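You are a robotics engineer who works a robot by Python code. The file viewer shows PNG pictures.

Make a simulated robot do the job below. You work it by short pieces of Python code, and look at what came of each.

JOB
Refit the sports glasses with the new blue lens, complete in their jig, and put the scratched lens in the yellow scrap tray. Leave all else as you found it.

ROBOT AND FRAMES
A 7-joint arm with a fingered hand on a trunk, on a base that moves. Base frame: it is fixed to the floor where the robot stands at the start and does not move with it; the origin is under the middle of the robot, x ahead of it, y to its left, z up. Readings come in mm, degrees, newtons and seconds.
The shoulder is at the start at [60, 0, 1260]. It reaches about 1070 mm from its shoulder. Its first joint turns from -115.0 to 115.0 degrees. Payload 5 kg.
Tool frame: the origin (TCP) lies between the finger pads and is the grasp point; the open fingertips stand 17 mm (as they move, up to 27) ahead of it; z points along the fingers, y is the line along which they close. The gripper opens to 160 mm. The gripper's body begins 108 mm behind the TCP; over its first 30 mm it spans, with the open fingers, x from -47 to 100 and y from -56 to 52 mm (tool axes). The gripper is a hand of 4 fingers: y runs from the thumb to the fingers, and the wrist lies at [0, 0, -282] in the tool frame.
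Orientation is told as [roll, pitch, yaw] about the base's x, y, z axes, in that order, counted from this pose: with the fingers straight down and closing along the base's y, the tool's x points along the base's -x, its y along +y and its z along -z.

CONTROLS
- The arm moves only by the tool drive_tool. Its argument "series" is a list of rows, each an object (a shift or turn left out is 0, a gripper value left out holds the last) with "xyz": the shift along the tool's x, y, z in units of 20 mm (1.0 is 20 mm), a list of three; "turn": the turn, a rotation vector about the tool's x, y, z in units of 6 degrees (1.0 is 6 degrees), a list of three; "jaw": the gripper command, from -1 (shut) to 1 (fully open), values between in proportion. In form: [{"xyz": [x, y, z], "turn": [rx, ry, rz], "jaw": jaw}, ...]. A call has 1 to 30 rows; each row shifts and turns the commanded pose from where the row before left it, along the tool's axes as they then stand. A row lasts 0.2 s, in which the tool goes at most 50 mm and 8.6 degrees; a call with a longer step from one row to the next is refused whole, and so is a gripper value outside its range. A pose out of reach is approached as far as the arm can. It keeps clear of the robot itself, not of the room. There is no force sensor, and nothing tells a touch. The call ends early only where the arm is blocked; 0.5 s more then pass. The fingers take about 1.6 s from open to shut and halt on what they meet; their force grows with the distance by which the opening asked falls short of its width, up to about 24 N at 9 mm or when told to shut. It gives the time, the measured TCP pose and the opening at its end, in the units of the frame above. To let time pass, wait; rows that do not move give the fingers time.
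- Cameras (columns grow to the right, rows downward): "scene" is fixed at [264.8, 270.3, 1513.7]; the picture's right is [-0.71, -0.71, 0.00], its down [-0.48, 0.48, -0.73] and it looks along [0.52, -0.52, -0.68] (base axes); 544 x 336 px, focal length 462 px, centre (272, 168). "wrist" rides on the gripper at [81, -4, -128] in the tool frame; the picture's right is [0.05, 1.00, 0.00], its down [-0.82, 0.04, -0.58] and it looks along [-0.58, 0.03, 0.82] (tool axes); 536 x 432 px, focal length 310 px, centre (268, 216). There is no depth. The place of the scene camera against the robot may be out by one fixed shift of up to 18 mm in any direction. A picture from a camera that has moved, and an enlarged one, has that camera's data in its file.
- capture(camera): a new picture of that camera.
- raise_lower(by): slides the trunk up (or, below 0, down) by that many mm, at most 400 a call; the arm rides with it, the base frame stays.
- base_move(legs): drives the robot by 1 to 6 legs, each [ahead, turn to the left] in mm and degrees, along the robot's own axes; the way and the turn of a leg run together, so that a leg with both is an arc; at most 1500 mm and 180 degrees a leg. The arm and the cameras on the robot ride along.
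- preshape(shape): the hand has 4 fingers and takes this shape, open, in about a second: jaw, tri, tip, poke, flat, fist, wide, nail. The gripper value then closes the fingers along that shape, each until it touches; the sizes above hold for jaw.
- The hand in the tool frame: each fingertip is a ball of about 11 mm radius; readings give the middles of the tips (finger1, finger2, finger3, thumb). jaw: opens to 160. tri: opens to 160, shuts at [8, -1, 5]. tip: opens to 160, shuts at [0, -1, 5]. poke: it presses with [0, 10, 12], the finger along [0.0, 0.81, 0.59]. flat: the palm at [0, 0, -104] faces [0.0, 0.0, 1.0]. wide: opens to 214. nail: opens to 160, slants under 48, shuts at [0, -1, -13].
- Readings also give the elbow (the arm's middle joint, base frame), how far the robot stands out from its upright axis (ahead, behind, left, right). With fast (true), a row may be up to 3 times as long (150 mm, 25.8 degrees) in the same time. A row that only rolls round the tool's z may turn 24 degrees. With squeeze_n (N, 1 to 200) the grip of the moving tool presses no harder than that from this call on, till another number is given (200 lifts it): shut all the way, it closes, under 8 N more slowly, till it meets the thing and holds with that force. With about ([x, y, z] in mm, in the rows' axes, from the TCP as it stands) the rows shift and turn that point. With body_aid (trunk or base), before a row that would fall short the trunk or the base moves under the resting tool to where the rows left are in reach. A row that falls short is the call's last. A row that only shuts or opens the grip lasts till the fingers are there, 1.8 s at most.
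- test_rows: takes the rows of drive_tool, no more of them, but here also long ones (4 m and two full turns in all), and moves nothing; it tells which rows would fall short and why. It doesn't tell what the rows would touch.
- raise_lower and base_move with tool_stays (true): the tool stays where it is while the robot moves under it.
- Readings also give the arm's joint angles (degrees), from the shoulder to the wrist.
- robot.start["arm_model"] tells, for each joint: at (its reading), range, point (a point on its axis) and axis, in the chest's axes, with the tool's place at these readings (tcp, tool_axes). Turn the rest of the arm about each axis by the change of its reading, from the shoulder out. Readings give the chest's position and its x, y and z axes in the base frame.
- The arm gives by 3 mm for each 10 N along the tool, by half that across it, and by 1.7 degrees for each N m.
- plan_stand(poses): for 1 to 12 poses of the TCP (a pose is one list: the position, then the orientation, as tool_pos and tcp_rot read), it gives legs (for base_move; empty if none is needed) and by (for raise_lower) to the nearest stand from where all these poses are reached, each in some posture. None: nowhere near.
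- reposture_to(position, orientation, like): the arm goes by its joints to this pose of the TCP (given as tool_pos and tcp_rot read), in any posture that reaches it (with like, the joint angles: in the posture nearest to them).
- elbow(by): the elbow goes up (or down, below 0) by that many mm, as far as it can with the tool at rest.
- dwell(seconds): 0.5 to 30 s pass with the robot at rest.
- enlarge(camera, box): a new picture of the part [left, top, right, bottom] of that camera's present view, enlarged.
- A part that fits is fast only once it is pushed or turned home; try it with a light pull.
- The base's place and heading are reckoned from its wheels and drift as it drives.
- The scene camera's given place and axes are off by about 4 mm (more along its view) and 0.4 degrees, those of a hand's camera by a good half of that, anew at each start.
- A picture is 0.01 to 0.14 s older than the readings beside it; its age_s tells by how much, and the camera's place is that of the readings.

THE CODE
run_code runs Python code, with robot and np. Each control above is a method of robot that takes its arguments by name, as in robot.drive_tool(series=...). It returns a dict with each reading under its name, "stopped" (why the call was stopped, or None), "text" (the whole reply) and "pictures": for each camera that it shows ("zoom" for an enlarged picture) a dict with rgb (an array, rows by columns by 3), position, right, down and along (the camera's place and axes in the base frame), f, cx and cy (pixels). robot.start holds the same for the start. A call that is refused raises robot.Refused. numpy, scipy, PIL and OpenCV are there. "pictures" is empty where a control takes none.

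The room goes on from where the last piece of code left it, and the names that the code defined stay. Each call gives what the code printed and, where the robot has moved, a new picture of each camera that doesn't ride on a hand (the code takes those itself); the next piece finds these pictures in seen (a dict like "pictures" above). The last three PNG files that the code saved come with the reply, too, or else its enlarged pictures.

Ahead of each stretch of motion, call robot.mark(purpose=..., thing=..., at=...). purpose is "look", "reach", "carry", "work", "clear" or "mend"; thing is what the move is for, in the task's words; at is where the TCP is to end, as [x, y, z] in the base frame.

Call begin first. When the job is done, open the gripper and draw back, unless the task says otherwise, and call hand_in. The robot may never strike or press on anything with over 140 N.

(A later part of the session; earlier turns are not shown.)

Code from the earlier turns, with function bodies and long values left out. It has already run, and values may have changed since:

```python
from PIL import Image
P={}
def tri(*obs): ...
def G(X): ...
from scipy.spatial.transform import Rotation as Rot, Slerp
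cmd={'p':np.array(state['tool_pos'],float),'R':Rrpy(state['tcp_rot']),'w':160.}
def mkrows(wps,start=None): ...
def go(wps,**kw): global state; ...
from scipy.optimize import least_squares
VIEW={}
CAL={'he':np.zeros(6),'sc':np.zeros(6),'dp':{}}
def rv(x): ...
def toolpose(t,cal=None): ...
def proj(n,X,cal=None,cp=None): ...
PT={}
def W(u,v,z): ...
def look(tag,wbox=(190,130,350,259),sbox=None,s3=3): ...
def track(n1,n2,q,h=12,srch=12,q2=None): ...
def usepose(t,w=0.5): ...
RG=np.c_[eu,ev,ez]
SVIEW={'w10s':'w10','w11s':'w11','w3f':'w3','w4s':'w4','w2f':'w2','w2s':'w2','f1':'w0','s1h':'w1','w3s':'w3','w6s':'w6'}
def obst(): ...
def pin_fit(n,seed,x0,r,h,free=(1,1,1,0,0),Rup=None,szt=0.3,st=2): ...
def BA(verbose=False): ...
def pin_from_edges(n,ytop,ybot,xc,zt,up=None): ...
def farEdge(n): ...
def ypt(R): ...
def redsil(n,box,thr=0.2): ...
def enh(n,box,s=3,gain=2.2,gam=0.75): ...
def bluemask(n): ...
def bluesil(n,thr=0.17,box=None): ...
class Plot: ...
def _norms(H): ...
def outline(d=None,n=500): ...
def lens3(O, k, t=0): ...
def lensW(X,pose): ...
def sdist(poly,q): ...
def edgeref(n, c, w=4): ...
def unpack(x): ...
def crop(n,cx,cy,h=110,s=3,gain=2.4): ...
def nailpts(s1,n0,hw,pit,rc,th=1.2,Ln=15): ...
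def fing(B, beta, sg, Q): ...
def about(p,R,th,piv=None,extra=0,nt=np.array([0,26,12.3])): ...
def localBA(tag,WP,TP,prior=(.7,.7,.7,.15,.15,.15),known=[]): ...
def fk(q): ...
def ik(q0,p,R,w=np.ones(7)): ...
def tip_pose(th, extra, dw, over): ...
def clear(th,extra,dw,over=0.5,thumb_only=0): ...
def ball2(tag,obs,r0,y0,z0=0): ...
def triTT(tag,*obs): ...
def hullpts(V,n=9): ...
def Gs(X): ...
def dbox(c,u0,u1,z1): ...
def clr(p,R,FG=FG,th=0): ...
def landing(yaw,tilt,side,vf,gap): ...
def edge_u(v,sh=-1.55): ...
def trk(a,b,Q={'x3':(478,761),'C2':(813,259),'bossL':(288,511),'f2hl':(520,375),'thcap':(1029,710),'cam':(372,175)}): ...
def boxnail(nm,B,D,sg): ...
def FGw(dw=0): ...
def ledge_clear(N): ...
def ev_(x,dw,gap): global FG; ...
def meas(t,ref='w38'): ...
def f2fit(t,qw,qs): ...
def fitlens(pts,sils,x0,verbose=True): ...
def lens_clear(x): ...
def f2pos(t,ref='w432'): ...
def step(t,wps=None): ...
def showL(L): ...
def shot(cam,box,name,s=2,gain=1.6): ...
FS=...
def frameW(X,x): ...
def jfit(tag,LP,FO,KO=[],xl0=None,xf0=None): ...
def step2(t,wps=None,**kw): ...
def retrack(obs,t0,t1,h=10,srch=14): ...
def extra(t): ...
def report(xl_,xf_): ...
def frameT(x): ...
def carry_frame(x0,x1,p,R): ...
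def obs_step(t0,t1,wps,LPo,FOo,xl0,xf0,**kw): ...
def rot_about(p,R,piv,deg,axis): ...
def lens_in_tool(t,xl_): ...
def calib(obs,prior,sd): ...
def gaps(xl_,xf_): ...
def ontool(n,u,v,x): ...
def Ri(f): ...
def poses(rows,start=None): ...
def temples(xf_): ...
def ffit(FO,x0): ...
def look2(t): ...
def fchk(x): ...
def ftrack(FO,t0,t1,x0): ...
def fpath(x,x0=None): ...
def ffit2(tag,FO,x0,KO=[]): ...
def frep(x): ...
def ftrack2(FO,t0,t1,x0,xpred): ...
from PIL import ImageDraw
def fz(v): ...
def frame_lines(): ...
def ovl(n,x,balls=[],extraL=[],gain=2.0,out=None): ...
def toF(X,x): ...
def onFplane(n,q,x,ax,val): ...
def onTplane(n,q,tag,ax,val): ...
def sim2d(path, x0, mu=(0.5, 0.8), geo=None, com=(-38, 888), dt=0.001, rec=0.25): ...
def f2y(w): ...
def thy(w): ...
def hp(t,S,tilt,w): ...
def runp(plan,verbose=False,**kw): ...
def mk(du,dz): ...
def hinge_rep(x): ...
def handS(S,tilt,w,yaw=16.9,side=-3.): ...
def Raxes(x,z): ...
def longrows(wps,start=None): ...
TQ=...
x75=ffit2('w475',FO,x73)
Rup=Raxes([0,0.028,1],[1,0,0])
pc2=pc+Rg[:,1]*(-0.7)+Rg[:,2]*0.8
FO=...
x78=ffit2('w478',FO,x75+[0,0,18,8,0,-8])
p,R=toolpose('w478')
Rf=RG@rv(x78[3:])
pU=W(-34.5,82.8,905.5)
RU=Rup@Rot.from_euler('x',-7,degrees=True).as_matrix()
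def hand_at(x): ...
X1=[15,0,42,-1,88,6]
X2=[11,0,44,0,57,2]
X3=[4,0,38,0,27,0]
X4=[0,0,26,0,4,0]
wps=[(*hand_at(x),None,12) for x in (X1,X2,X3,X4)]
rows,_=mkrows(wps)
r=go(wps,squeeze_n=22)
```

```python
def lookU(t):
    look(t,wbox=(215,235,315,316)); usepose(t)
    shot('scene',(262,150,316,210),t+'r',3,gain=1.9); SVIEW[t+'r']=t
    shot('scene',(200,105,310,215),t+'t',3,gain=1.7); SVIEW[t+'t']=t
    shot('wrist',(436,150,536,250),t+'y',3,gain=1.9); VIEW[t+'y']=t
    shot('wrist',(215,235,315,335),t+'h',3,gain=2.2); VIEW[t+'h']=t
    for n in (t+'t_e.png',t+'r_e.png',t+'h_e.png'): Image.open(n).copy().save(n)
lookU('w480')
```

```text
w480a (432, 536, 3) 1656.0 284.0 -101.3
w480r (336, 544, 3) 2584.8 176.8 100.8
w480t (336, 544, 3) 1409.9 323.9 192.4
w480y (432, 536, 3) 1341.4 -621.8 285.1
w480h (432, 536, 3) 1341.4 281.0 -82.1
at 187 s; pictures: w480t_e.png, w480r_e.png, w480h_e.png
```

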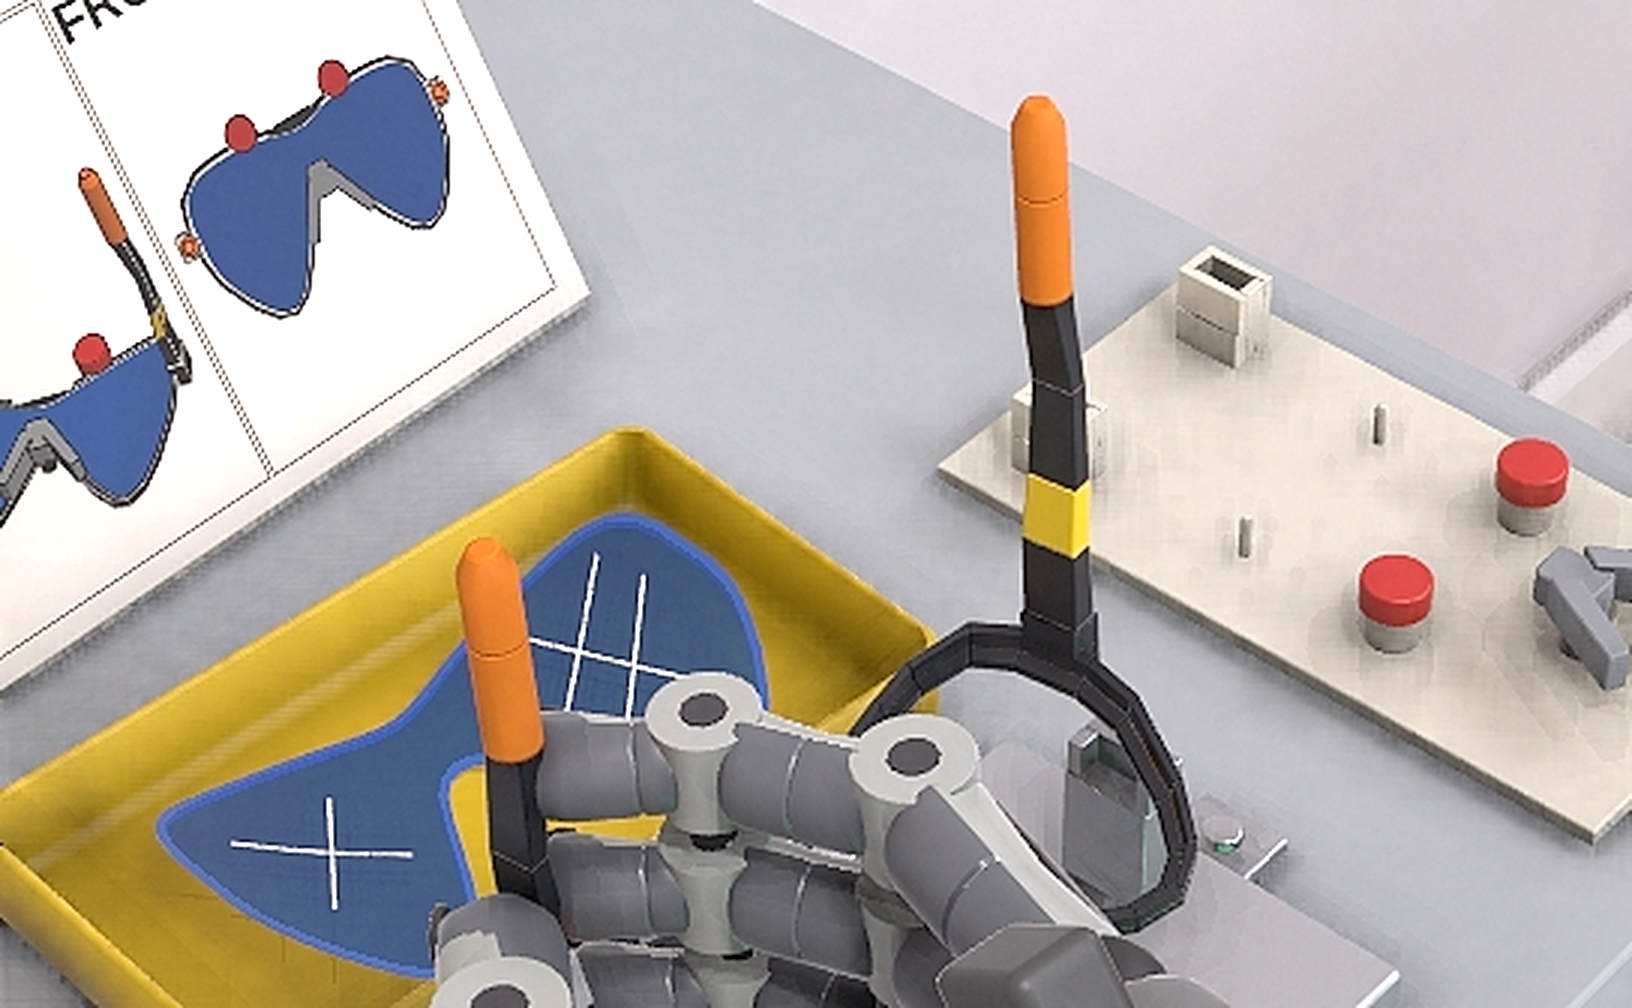

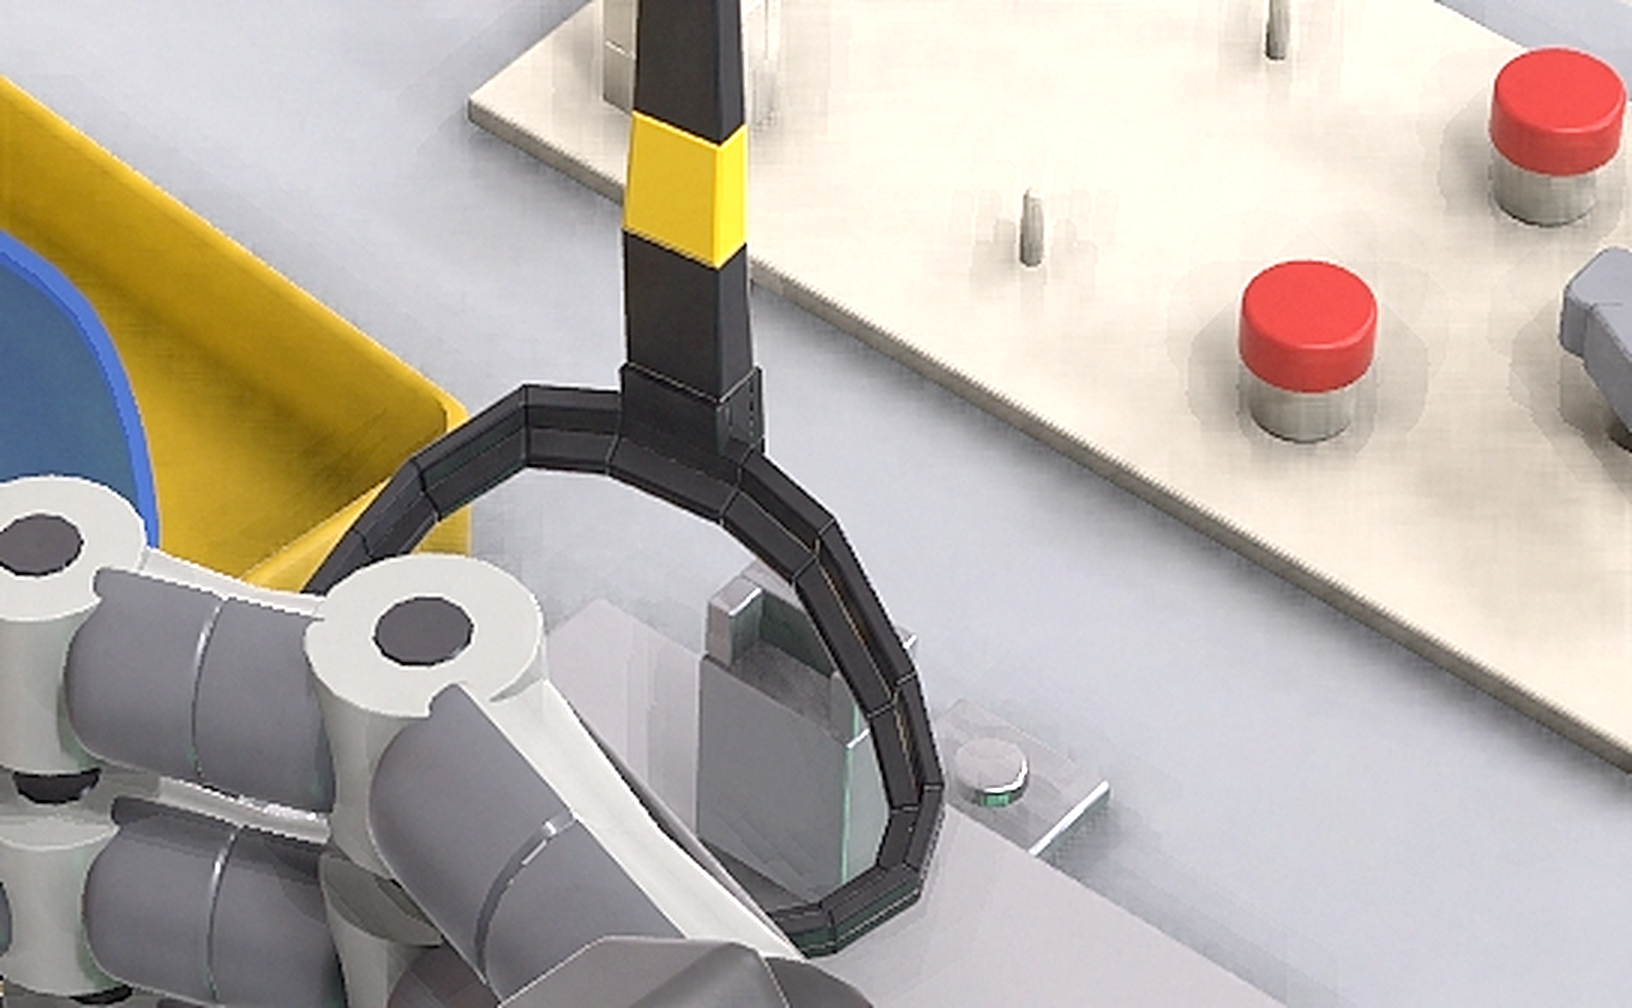

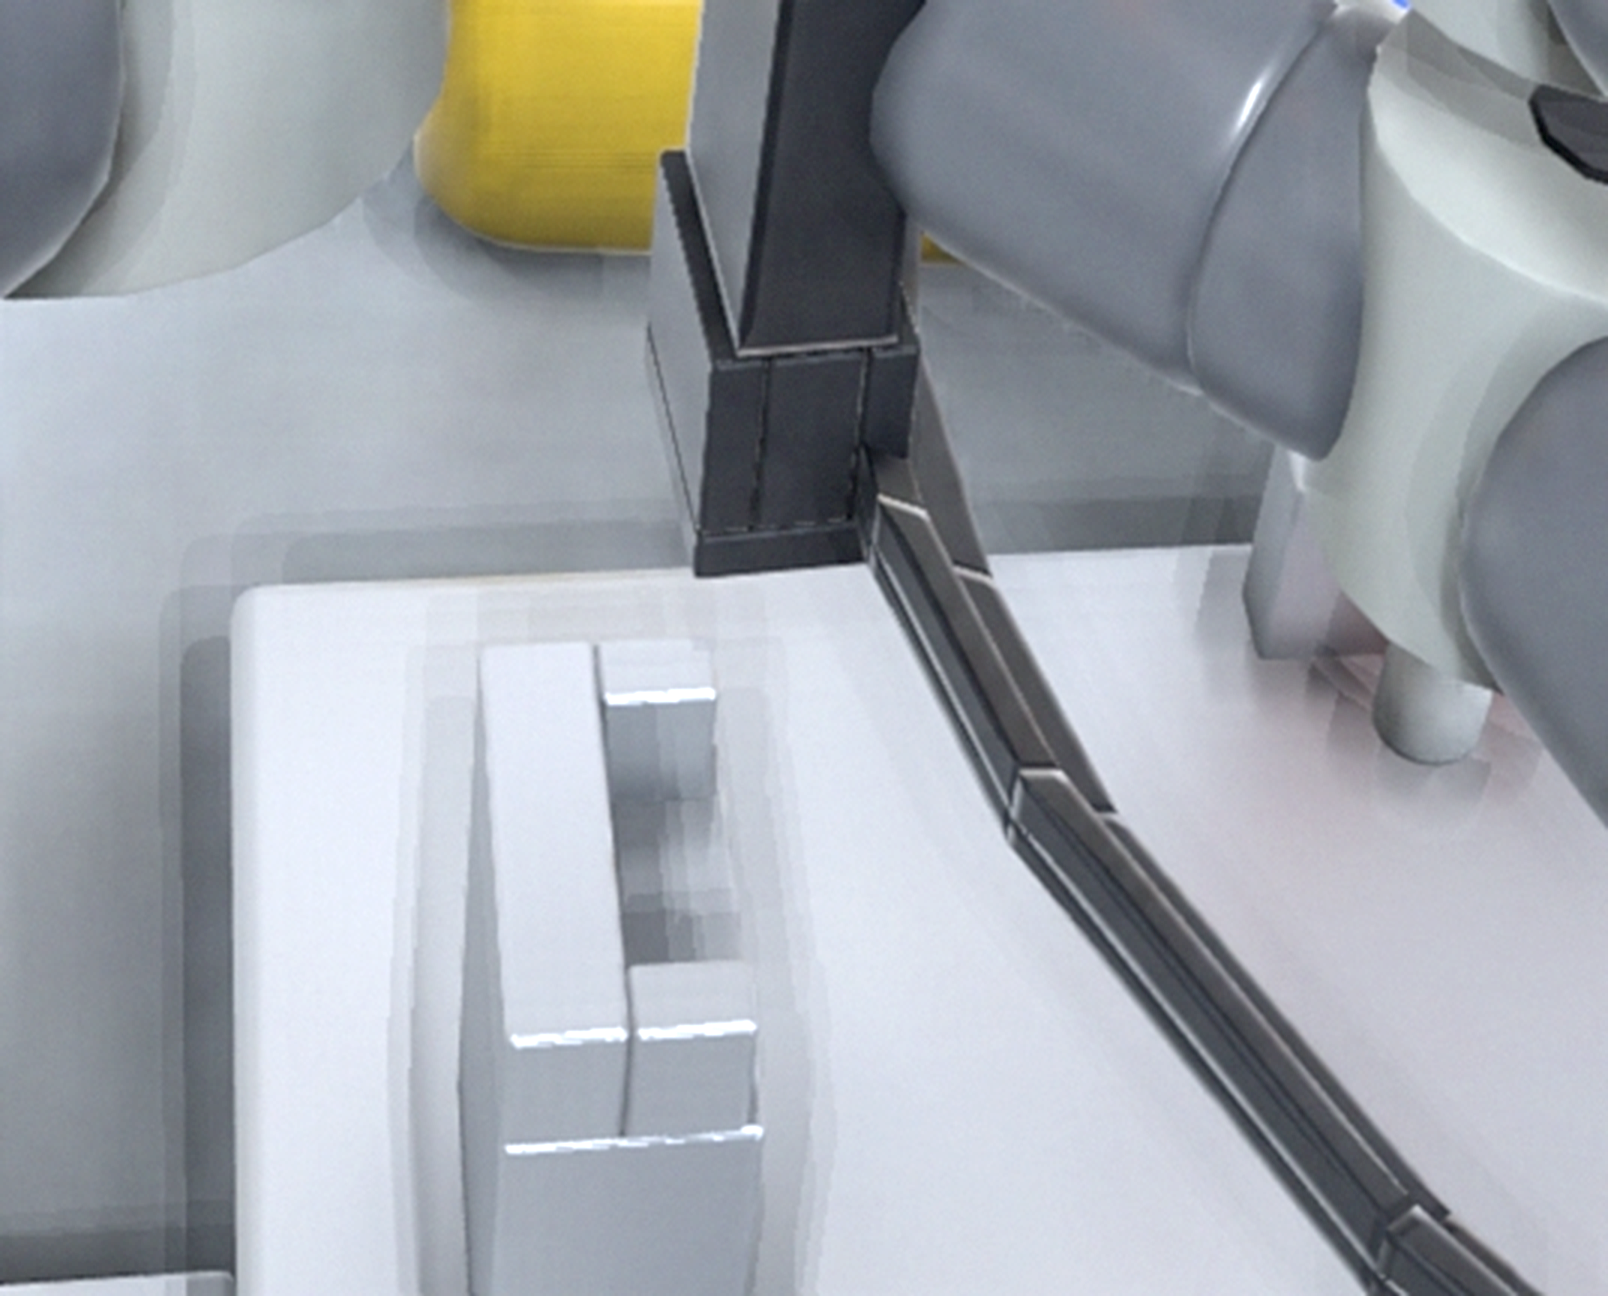

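View /workdir/runs/start0/w480y_e.png

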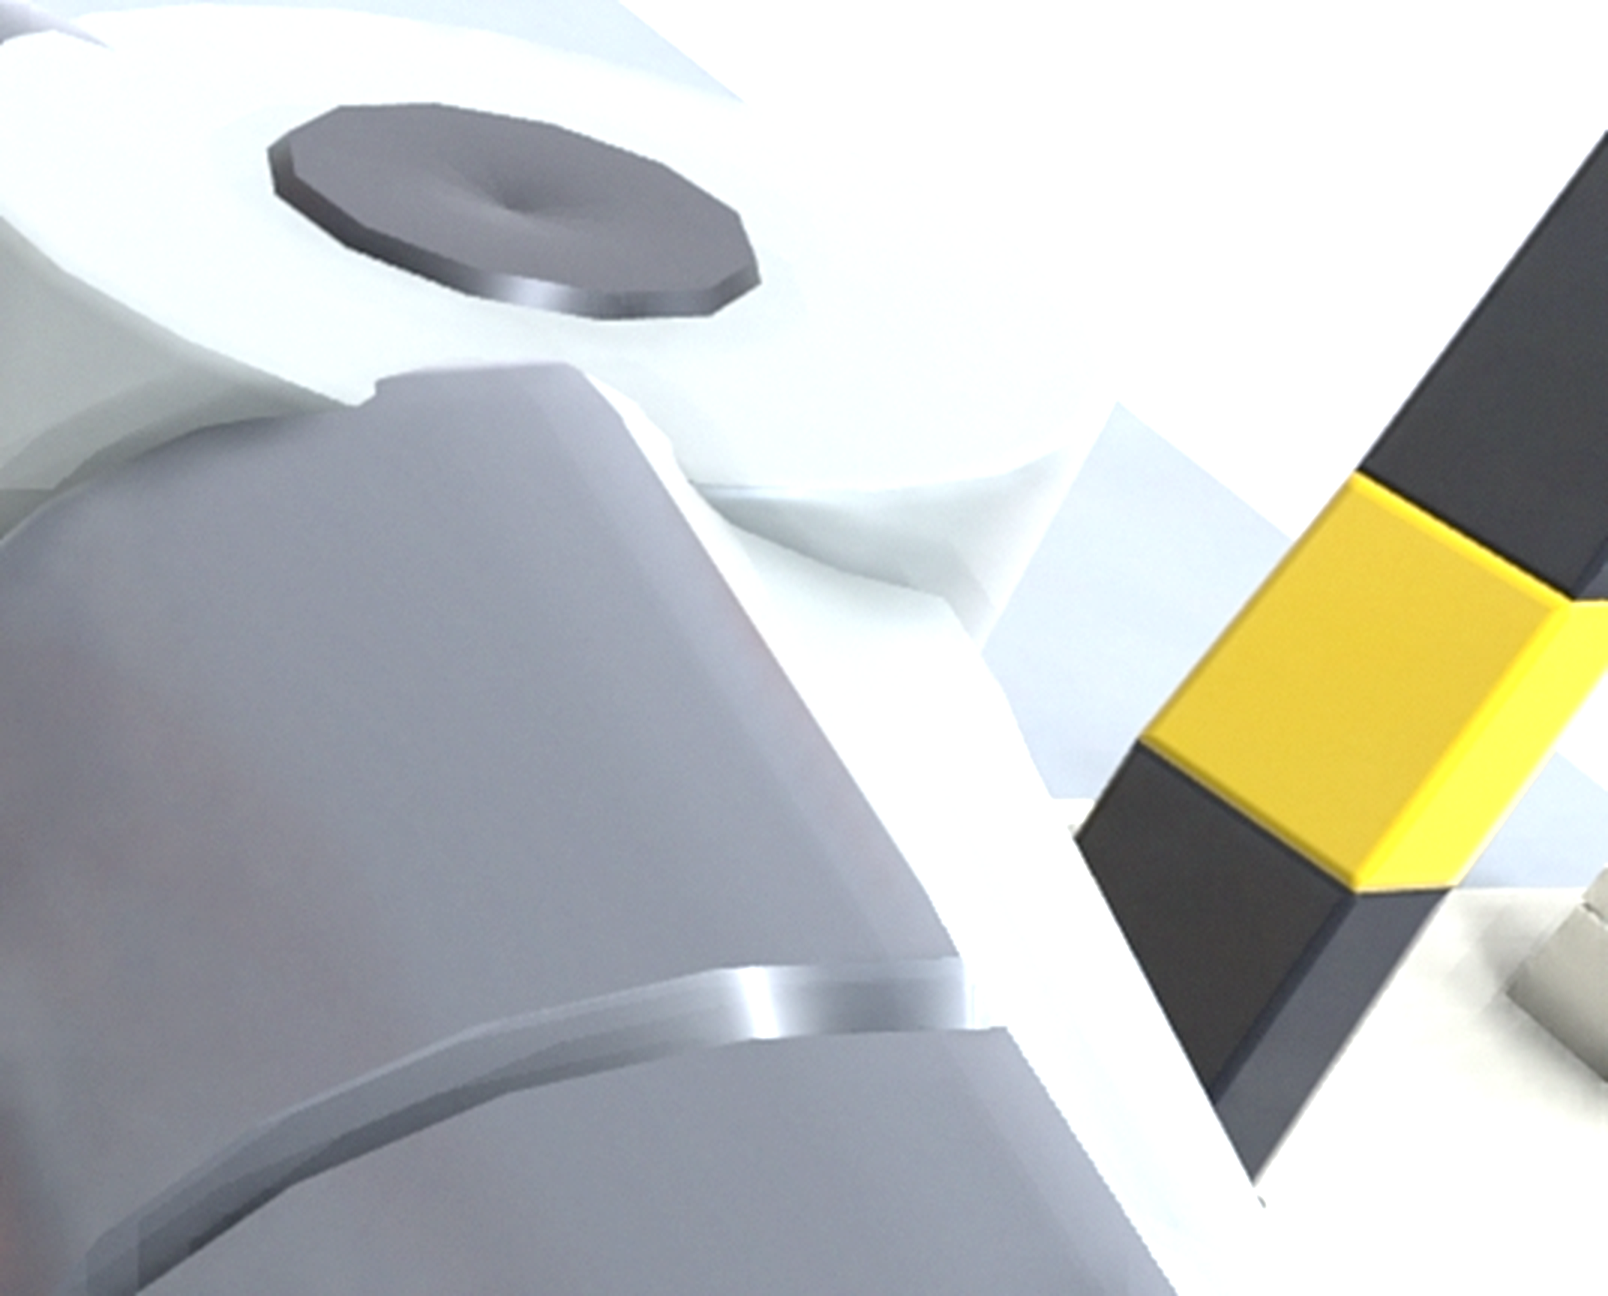

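```python
M=np.array([1,-1,1.])
FS['Ry1i']=FS['Tw1i']*M; FS['Ry0i']=FS['Tw0i']*M; FS['Ry0o']=FS['Tw0o']*M; FS['rti']=FS['hti']*M; FS['rto']=np.array([-40.35,-85.85,861.85]); FS['rbti']=np.array([-26.95,-76.8,861.85]); FS['hto']=np.array([-40.35,85.85,861.85]); FS['hbto']=np.array([-26.95,85.85,861.85])
VIEW['w479a']='w480'
PT['BWfo']=W(-25.16,86.4,856.7)
KO80=[('FWfi','w480h',756,1026),('FWfo','w480h',637,1031),('FWbo','w480h',630,967),('PEDfi','w480h',762,1131),('BWfo','w480h',604,697)]
FO80=[('hto','w480h',710,364),('hti','w480h',919,347),('hfo','w480h',696,577),('hbto','w480h',663,152),('Tw0o','w479a',493,229),('Tw0i','w479a',566,226),('Tw1o','w479a',484,54),('Tw1i','w479a',555,52),
('Ry1i','w480r',718,145),('Ry1i','w480y',1574,600),('Ry0i','w480r',719,268),('Ry0i','w480y',1356,892),('Ry0o','w480y',1455,886),('rti','w480r',717,404),('rto','w480r',762,369),('rbti','w480r',621,372),('tl','w480t',484,551),('tr','w480t',1038,105)]
x80=ffit2('w480',FO80,np.array([0,0,26,0,4,3.]),KO80); hinge_rep(x80)
p,R=toolpose('w480'); print(G(cmd['p']),CAL['dp']['w480'],toF(p,x80),np.round((RG@rv(x80[3:])).T@R,3))
```

```text
hand [-27.14  81.99 936.14] frame [ 9.71 -0.49 30.33  0.35  3.95  3.98] [0.23 0.14 0.31 0.13 0.2  0.12] [ 3. -1. -1. -2. -3. -1. -0.  6. -2.  2. -0. -1.  1.  1.  1. -2.  0.  2. -5. -1. -0. -0.  8. -1.  0.  2. -1.  5. -2. -1.  2. -3.  2.  0. -0.  5. -2.  0. -1.
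  2.  2. -2. -2. -1.  5.  1.]
 side 1 back corner [-23.09  83.23 879.32] front [-36.42  82.3  880.24] pin edge [  9.6   32.16 857.12]
 side -1 back corner [-11.53 -83.36 877.91] front [-24.87 -84.29 878.83] pin edge [ 13.76 -27.9  856.61]
[-30.62  82.8  931.47] [ 4.3  -0.2   4.76 -0.15  0.05 -0.07] [-34.92  83.02 905.12] [[ 0.   -0.2   0.98]
 [ 0.03 -0.98 -0.2 ]
 [ 1.    0.03  0.  ]]
at 187 s; pictures: none, as the robot has not moved
```

```python
def ffit3(tag,FO,x0,KO=[],mean=(5,0,5)):
    usepose(tag)
    def f(x):
        cal={'he':CAL['he'],'sc':CAL['sc'],'dp':dict(CAL['dp'],**{tag:x[:6]})}
        r=[(proj(n,frameW(FS[k],x[6:12]),cal)-(u,v))/(3 if k[0]!='t' else 6) for k,n,u,v in FO]
        r+=[(proj(n,PT[k],cal)-(u,v))/3 for k,n,u,v in KO]
        r.append((x[:6]-np.r_[mean,0,0,0])/np.array([2,2,2,.3,.3,.3])); return np.concatenate(r)
    s=least_squares(f,np.r_[mean,0,0,0,x0],loss='soft_l1',f_scale=1.5); CAL['dp'][tag]=s.x[:6]
    C=np.sqrt(np.diag(np.linalg.pinv(s.jac.T@s.jac)))
    print('hand',G(toolpose(tag)[0]),s.x[:6],'frame',s.x[6:],C[6:],np.round(s.fun[:-6]*3,0)); return s.x[6:]
x80=ffit3('w480',FO80,x80,KO80); hinge_rep(x80)
def move_frame(tag,x0,x1):
    p,R=toolpose(tag); p1,R1=carry_frame(x0,np.array(x1,float),p,R)
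    return cmd['p']+(p1-p),R1@R.T@cmd['R']
xt=np.array([-0.3,0,12.5,0,4,0.])
q,Rq=move_frame('w480',x80,xt); qa,Ra=move_frame('w480',x80,xt+[0,0,8,0,0,0]); print(G(q))
robot.mark(purpose='mend',thing='glasses frame',at=[float(a) for a in q-[0,0,12.5]])
r=go([(qa,Ra,None,5),(q,Rq,None,3)])
lookU('w481')
```

```text
hand [-26.95  82.02 936.14] [ 4.48 -0.16  4.75 -0.19  0.19 -0.13] frame [ 9.7  -0.47 30.41  0.35  3.98  3.96] [0.32 0.19 0.43 0.2  0.3  0.17] [ 3. -1. -1. -2. -3. -1. -0.  5. -1.  2.  0. -1.  1.  1.  1. -2.  0.  1. -4. -1.  0. -1.  8. -1. -0.  2. -1.  5. -1. -1.  2. -3.  2. -0. -0.  4. -2.  1. -1.
  2.  2. -2. -2. -2.  4.  1.]
 side 1 back corner [-23.07  83.26 879.4 ] front [-36.4   82.33 880.33] pin edge [  9.59  32.17 857.19]
 side -1 back corner [-11.57 -83.34 877.98] front [-24.91 -84.27 878.91] pin edge [ 13.73 -27.88 856.67]
[-34.91  83.79 912.85]
t 188.7 stopped None pos [689.9 -63.8 911.5] rot [33.2, 85.2, -152.6] w 7.1 | err [-1.75, -1.31, -1.35] [-0.03, 0.31, 0.1]
  tips [[30.5, 10.7, 6.4], [-1.1, 9.1, 5.8], [-30.7, 11.1, 6.1], [-0.4, -13.2, 0.9]] 
  q [69.3, 97.9, 26.4, 134.7, -15.8, -112.4, 66.6] chest [172.4, -1.0, 1257.9]
w481a (432, 536, 3) 1656.0 284.0 -101.3
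w481r (336, 544, 3) 2584.8 176.8 100.8
w481t (336, 544, 3) 1409.9 323.9 192.4
w481y (432, 536, 3) 1341.4 -621.8 285.1
w481h (432, 536, 3) 1341.4 281.0 -82.1
at 189 s; pictures: scene, w481t_e.png, w481r_e.png, w481h_e.png
```

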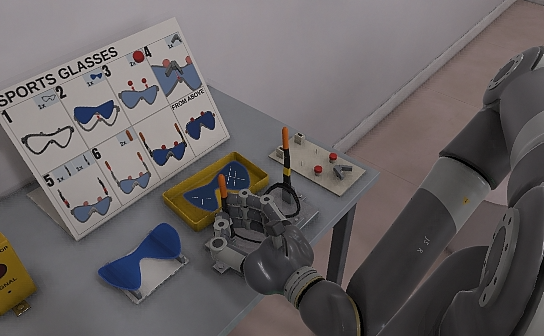

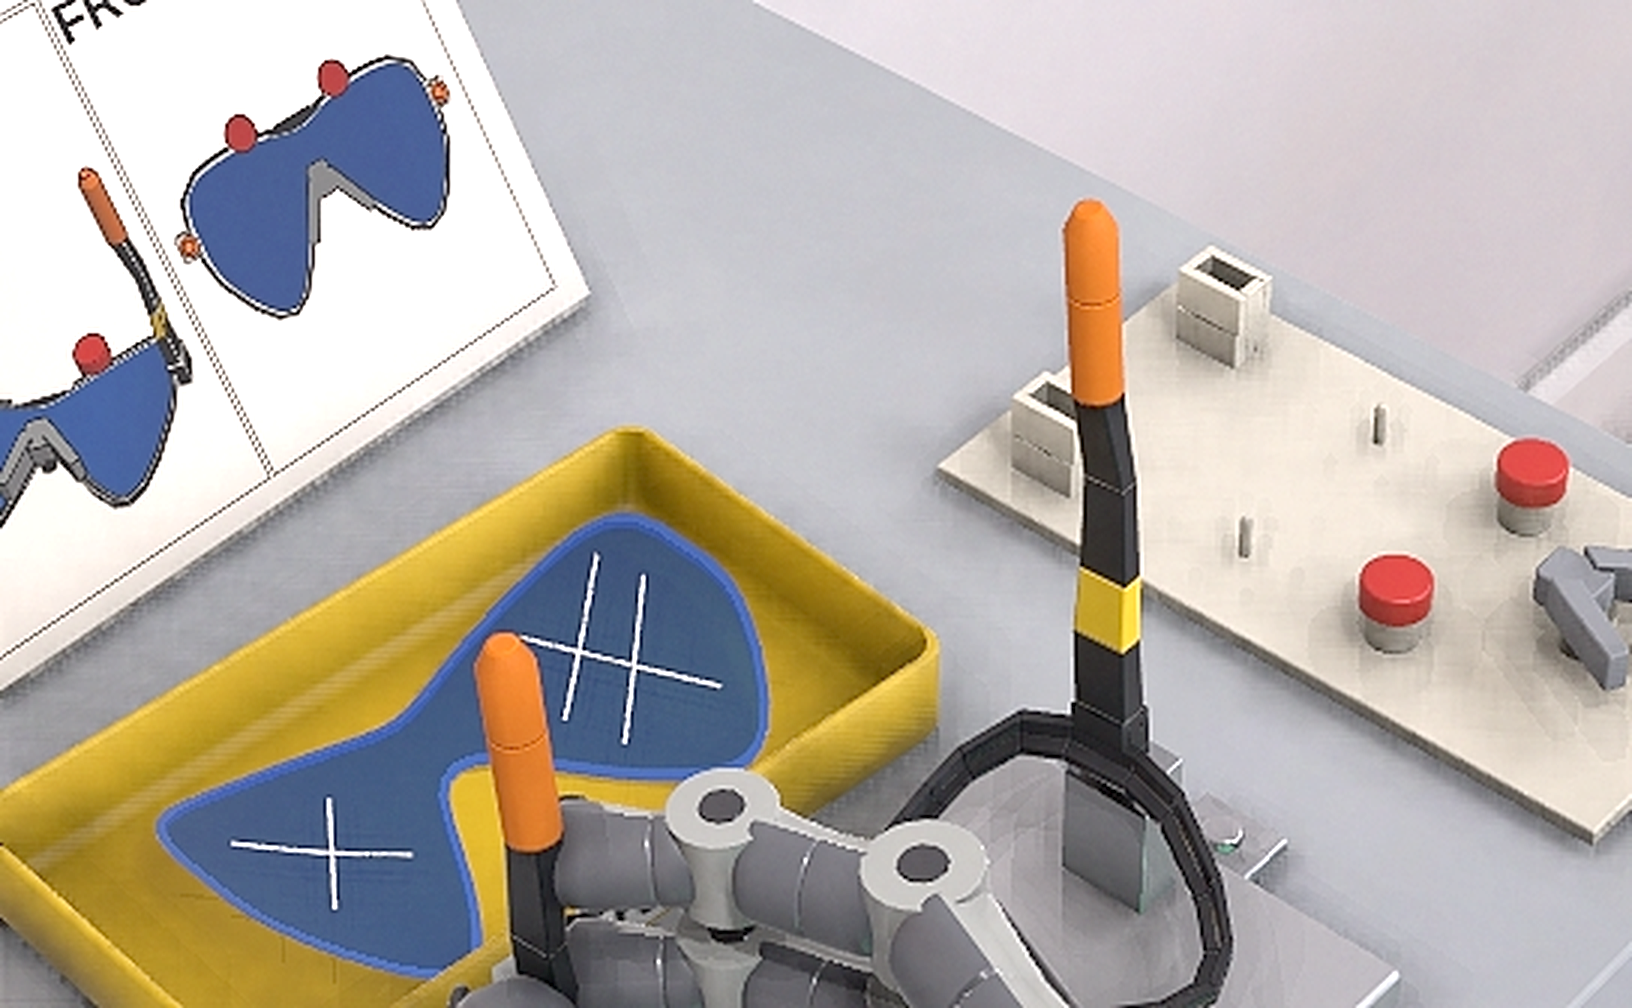

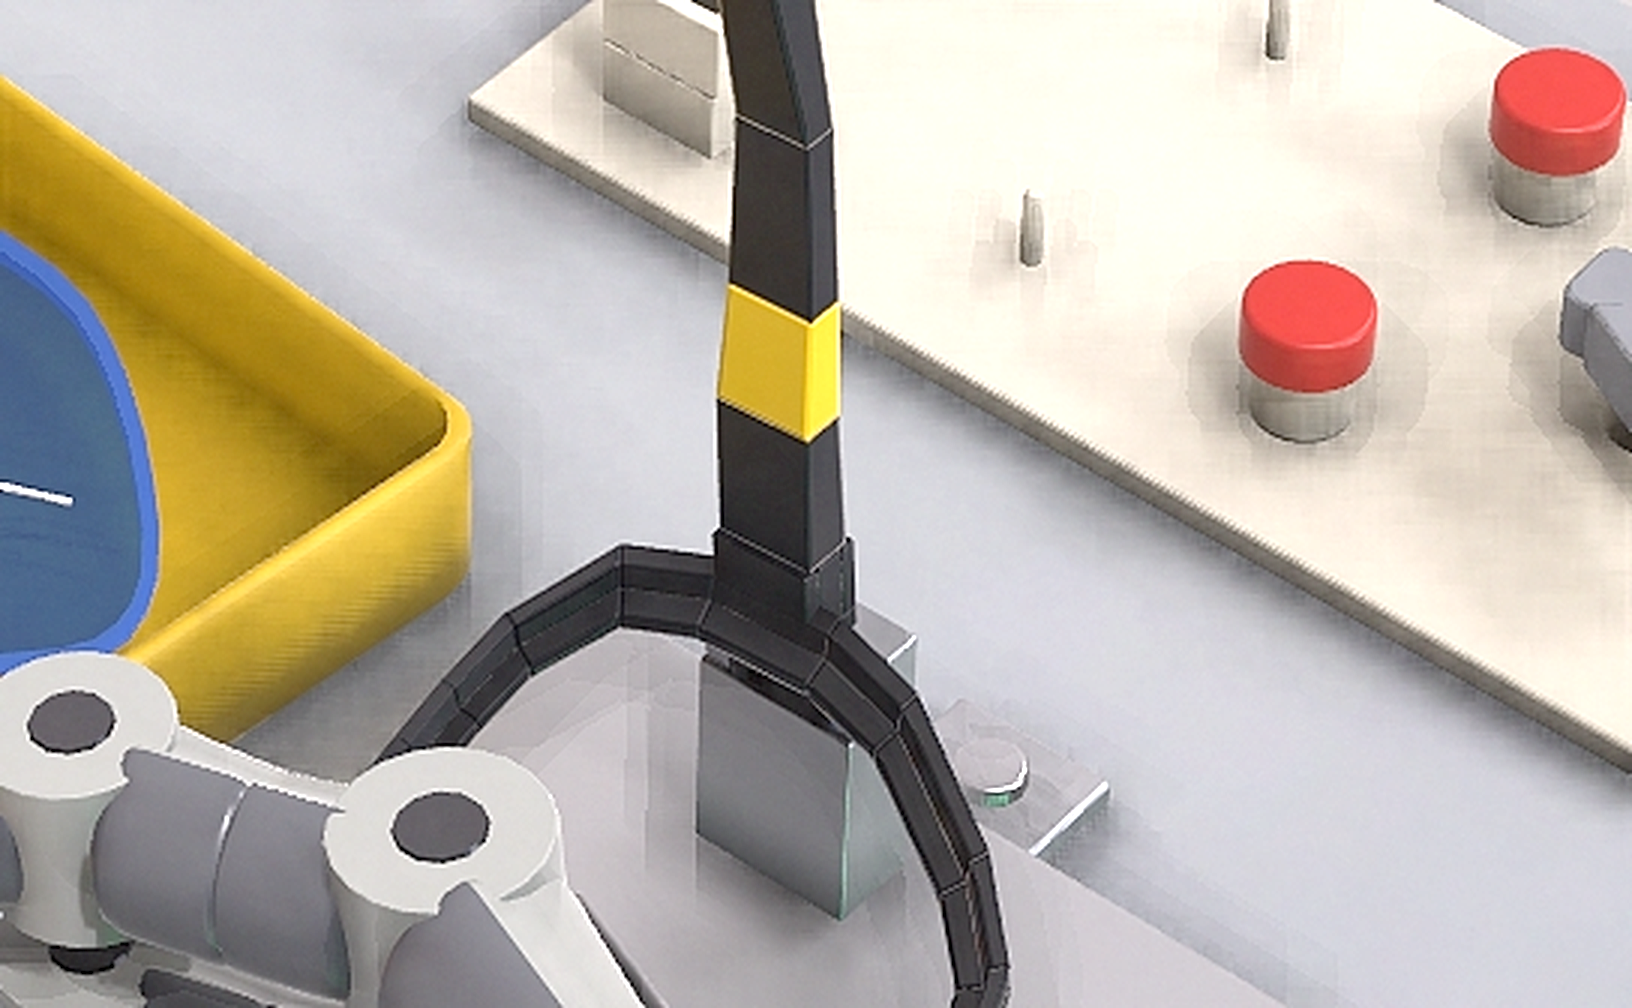

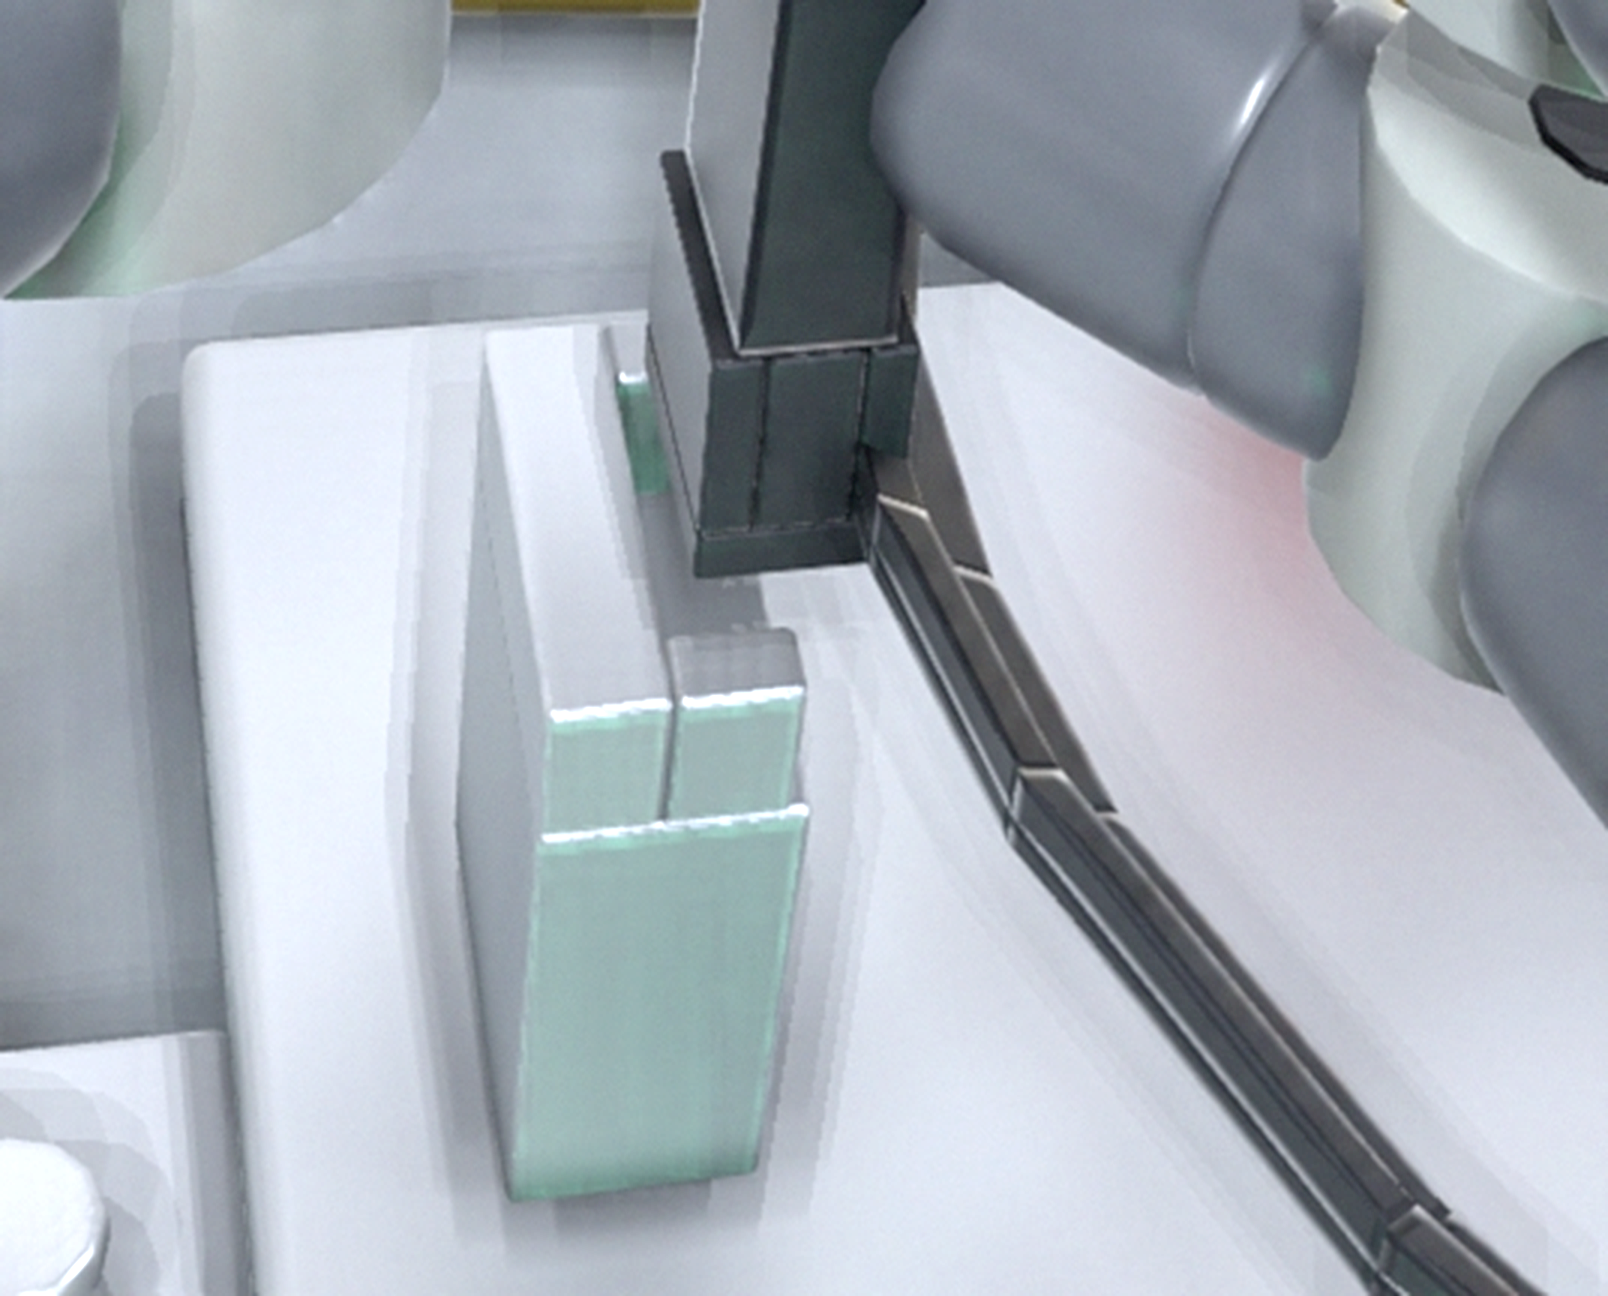

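```python
KO81=[('FWfi','w481h',803,691),('FWfo','w481h',680,704),('FWbo','w481h',671,638),('PEDfi','w481h',808,808),('BWfo','w481h',618,378)]
wl=[('hto','h',710,364),('hti','h',919,347),('hfo','h',696,577),('hbto','h',663,152),('Ry1i','y',1574,600),('Ry0i','y',1356,892),('Ry0o','y',1455,886)]
FO81=[]
for k,s,u,v in wl:
    d,sc=track('w480'+s,'w481'+s,(u,v),h=12,srch=8); FO81.append((k,'w481'+s,u+d[0]*3,v+d[1]*3)); print(k,np.round(d*3,1),round(sc,2))
FO81+=[('Ry1i','w481r',810,322),('Ry0i','w481r',809,443),('rti','w481r',806,576),('rto','w481r',854,541),('rbti','w481r',714,539),('tl','w481t',503,647),('tr','w481t',1090,209)]
x81=ffit3('w481',FO81,xt,KO81); hinge_rep(x81)
# early scene views that show the right hinge, seated
c=[]
for n in P:
    if P[n]['rgb'].shape[:2]==(336,544) and P[n]['f']>1500 and not n.startswith('w4'):
        try: q=proj(n,frameW(FS['Ry0i'],np.zeros(6)))/P[n]['s']
        except Exception as e: continue
        if 10<q[0]<534 and 10<q[1]<326: c.append((n,round(P[n]['f'])))
print(c)
```

```text
hto [0. 0.] 0.99
hti [ 2.2 -0.8] 0.96
hfo [1.5 1.5] 0.91
hbto [0. 0.] 0.94
Ry1i [-3.  -2.2] 1.0
Ry0i [-1.5 -1.5] 1.0
Ry0o [-1.5 -2.2] 0.89
hand [-31.05  82.87 916.67] [ 4.8   0.07  4.5  -0.14  0.23 -0.2 ] frame [-0.16 -0.02 11.84  0.18  4.24  0.41] [0.48 0.28 0.57 0.25 0.36 0.23] [ 5. -0. -1. -1. -4. -2. -0.  5. -3. -1.  7. -1. -1.  2.  0.  1.  0. -1. -1.  5. -1. -1.  2. -3.  3. -1.  0.  4. -1.  1. -0.  0.  1. -2. -3.  1.  4.  0.]
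 side 1 back corner [-27.76  83.52 860.38] front [-41.12  83.43 861.37] pin edge [  1.58  30.41 838.29]
 side -1 back corner [-26.58 -83.47 859.8 ] front [-39.94 -83.57 860.79] pin edge [  2.   -29.79 838.09]
[('j2', 2068), ('j4', 2770), ('w3f', 2770), ('jr', 2770), ('w10s', 2770), ('w15s', 2770), ('w19s', 2770), ('w22s', 2770), ('k6', 1988), ('w34s', 2770), ('w35s', 2770), ('k7', 1988), ('k8', 1551)]
at 189 s; pictures: none, as the robot has not moved
```

```python
n='j4'
im=Image.open(n+'.png').convert('RGB'); a=np.array(im).astype(float); im=Image.fromarray(np.clip((a/255*1.9)**0.8*255,0,255).astype(np.uint8)); d=ImageDraw.Draw(im)
for k in ('Ry1i','Ry0i','Ry0o','rti','rto','rbti'):
    q=proj(n,frameW(FS[k],np.zeros(6))); d.ellipse([q[0]-2,q[1]-2,q[0]+2,q[1]+2],outline=(255,0,0)); print(k,q)
q=proj(n,frameW(FS['rti'],np.zeros(6))); im.crop((q[0]-250,q[1]-320,q[0]+250,q[1]+200)).resize((1000,1040),Image.LANCZOS).save('chk1.png')
n='w481r'
im=Image.open(n+'_e.png').convert('RGB'); d=ImageDraw.Draw(im)
for k in ('Ry1i','Ry0i','Ry0o','rti','rto','rbti'):
    q=proj(n,frameW(FS[k],x81)); d.ellipse([q[0]-2,q[1]-2,q[0]+2,q[1]+2],outline=(255,0,0))
for X in ([-44.4,-92.4,856.6],[-44.3,-80.1,847.5],[-22,-80.1,847.5],[-44.4,-86.6,856.6]):
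    q=proj(n,W(*X)); d.ellipse([q[0]-2,q[1]-2,q[0]+2,q[1]+2],outline=(0,0,255))
q=proj(n,frameW(FS['rti'],x81)); im.crop((q[0]-250,q[1]-320,q[0]+250,q[1]+200)).resize((1000,1040),Image.LANCZOS).save('chk2.png')
```

```text
Ry1i [1536.08  -58.96]
Ry0i [1526.47   62.07]
Ry0o [1558.72   34.73]
rti [1511.2   202.07]
rto [1562.47  158.72]
rbti [1417.3   147.16]
at 189 s; pictures: chk1.png, chk2.png
```

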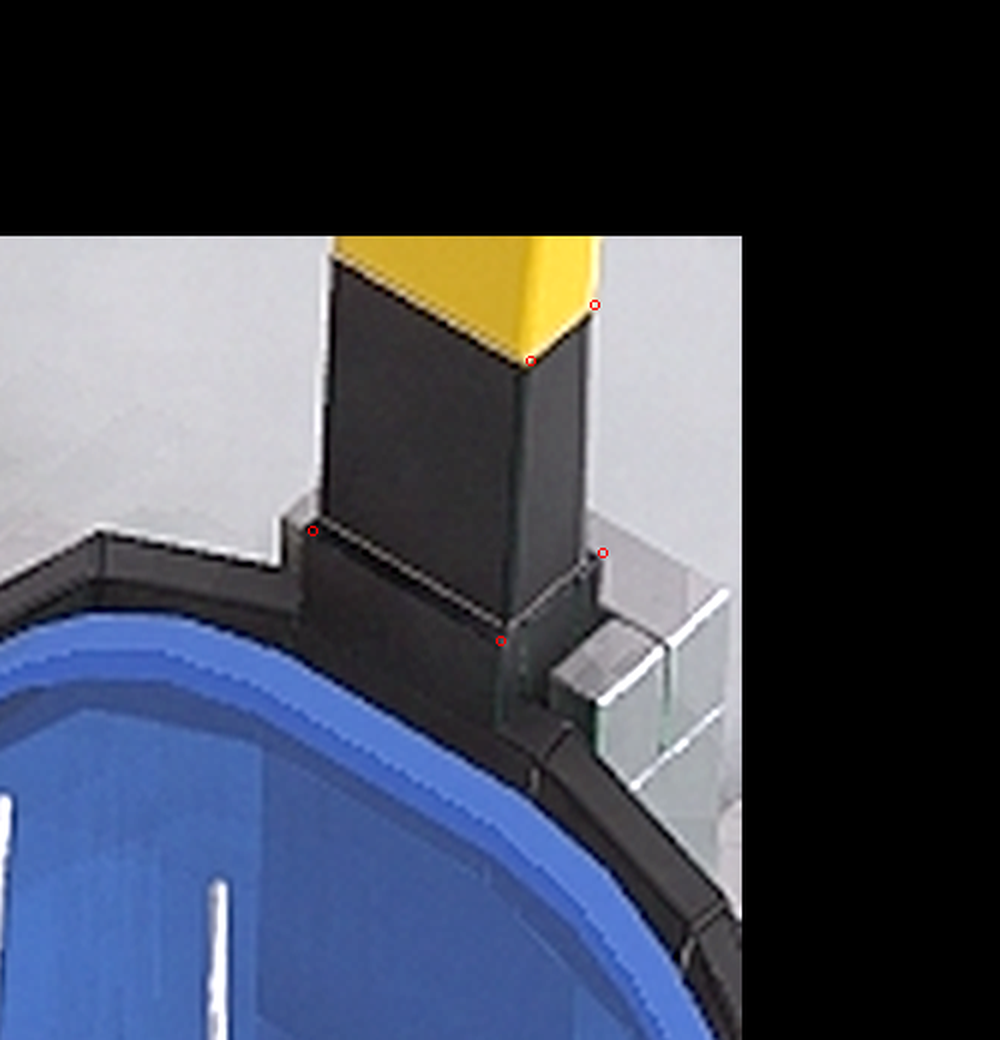

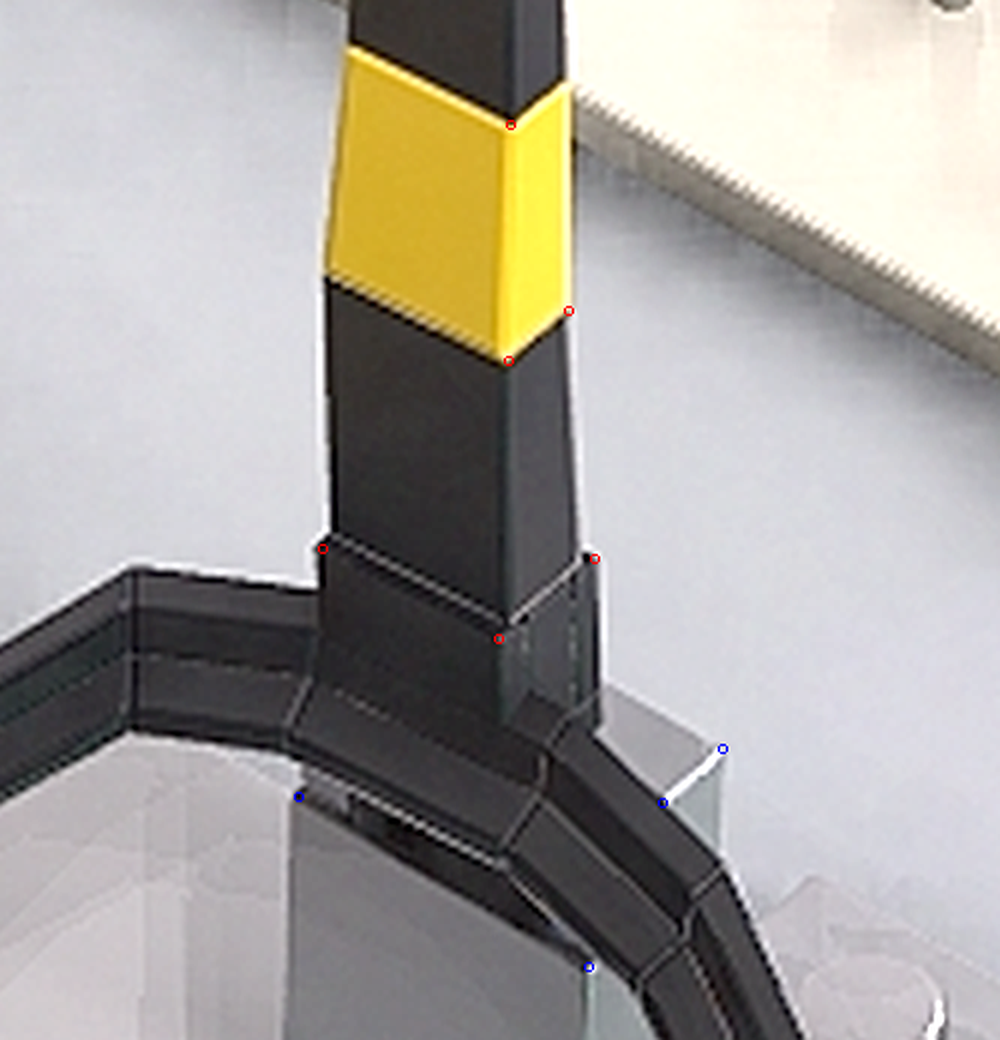

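```python
xt=np.array([0.35,0,5.8,0,2.5,0.])
qa,Ra=move_frame('w481',x81,[0.35,0,10.5,0,3.5,0]); q,Rq=move_frame('w481',x81,xt); print(G(qa),G(q))
r=go([(qa,Ra,None,1.0),(q,Rq,None,1.3)])
lookU('w482')
def refitU(t0,t1,FO0,KO0,x0,xp):
    FO=[]; KO=[]
    usepose(t1); CAL['dp'][t1]=CAL['dp'][t0].copy()
    for k,n,u,v in FO0:
        n1=n.replace(t0,t1); q2=np.array([u,v])+proj(n1,frameW(FS[k],xp))-proj(n,frameW(FS[k],x0))
        d,sc=track(n,n1,(u,v),h=9,srch=12,q2=q2)
        if sc>0.7: FO.append((k,n1,q2[0]+d[0]*3,q2[1]+d[1]*3))
        else: print('lost',k,n,round(sc,2))
    for k,n,u,v in KO0:
        n1=n.replace(t0,t1); q2=np.array([u,v])+proj(n1,PT[k])-proj(n,PT[k])
        d,sc=track(n,n1,(u,v),h=9,srch=14,q2=q2)
        if sc>0.7: KO.append((k,n1,q2[0]+d[0]*3,q2[1]+d[1]*3))
        else: print('lost',k,n,round(sc,2))
    x=ffit3(t1,FO,xp,KO); hinge_rep(x); return FO,KO,x
FO82,KO82,x82=refitU('w481','w482',FO81,KO81,x81,xt)
```

```text
[-34.52  83.99 911.26] [-35.47  83.99 906.59]
t 189.9 stopped None pos [689.5 -63.2 910.1] rot [53.3, 86.7, -133.2] w 7.3 | err [-1.58, -0.85, 3.51] [-0.23, 0.02, -0.15]
  tips [[30.5, 10.7, 6.4], [-1.1, 9.1, 5.8], [-30.7, 11.1, 6.1], [-0.4, -13.2, 0.9]] 
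  q [69.6, 99.9, 25.9, 132.9, -17.6, -113.9, 67.2] chest [172.1, -1.0, 1258.0]
w482a (432, 536, 3) 1656.0 284.0 -101.3
w482r (336, 544, 3) 2584.8 176.8 100.8
w482t (336, 544, 3) 1409.9 323.9 192.4
w482y (432, 536, 3) 1341.4 -621.8 285.1
w482h (432, 536, 3) 1341.4 281.0 -82.1
hand [-31.82  82.94 913.88] [ 4.51 -0.29  5.54 -0.35  0.11 -0.24] frame [-0.37 -0.17  9.36 -0.1   2.22 -0.3 ] [0.54 0.3  0.62 0.29 0.37 0.28] [  6.  -0. -24. -72.   2.   1.  -1.   5.  -0.   4.   5.  -2.  -2.  -2.  -1.   1.  -0.  -1.  -1.   4.  -1.  -1.   2.  -1.   5.  -2.  -1.   4.  -1.   2.  -0.
   0.   1.  -4.  -4.   1.   5.   1.]
 side 1 back corner [-26.89  83.29 857.67] front [-40.28  83.36 858.19] pin edge [  2.55  29.7  836.9 ]
 side -1 back corner [-27.75 -83.71 857.97] front [-41.14 -83.64 858.49] pin edge [  2.24 -30.5  837.01]
at 190 s; pictures: scene, w482t_e.png, w482r_e.png, w482h_e.png
```

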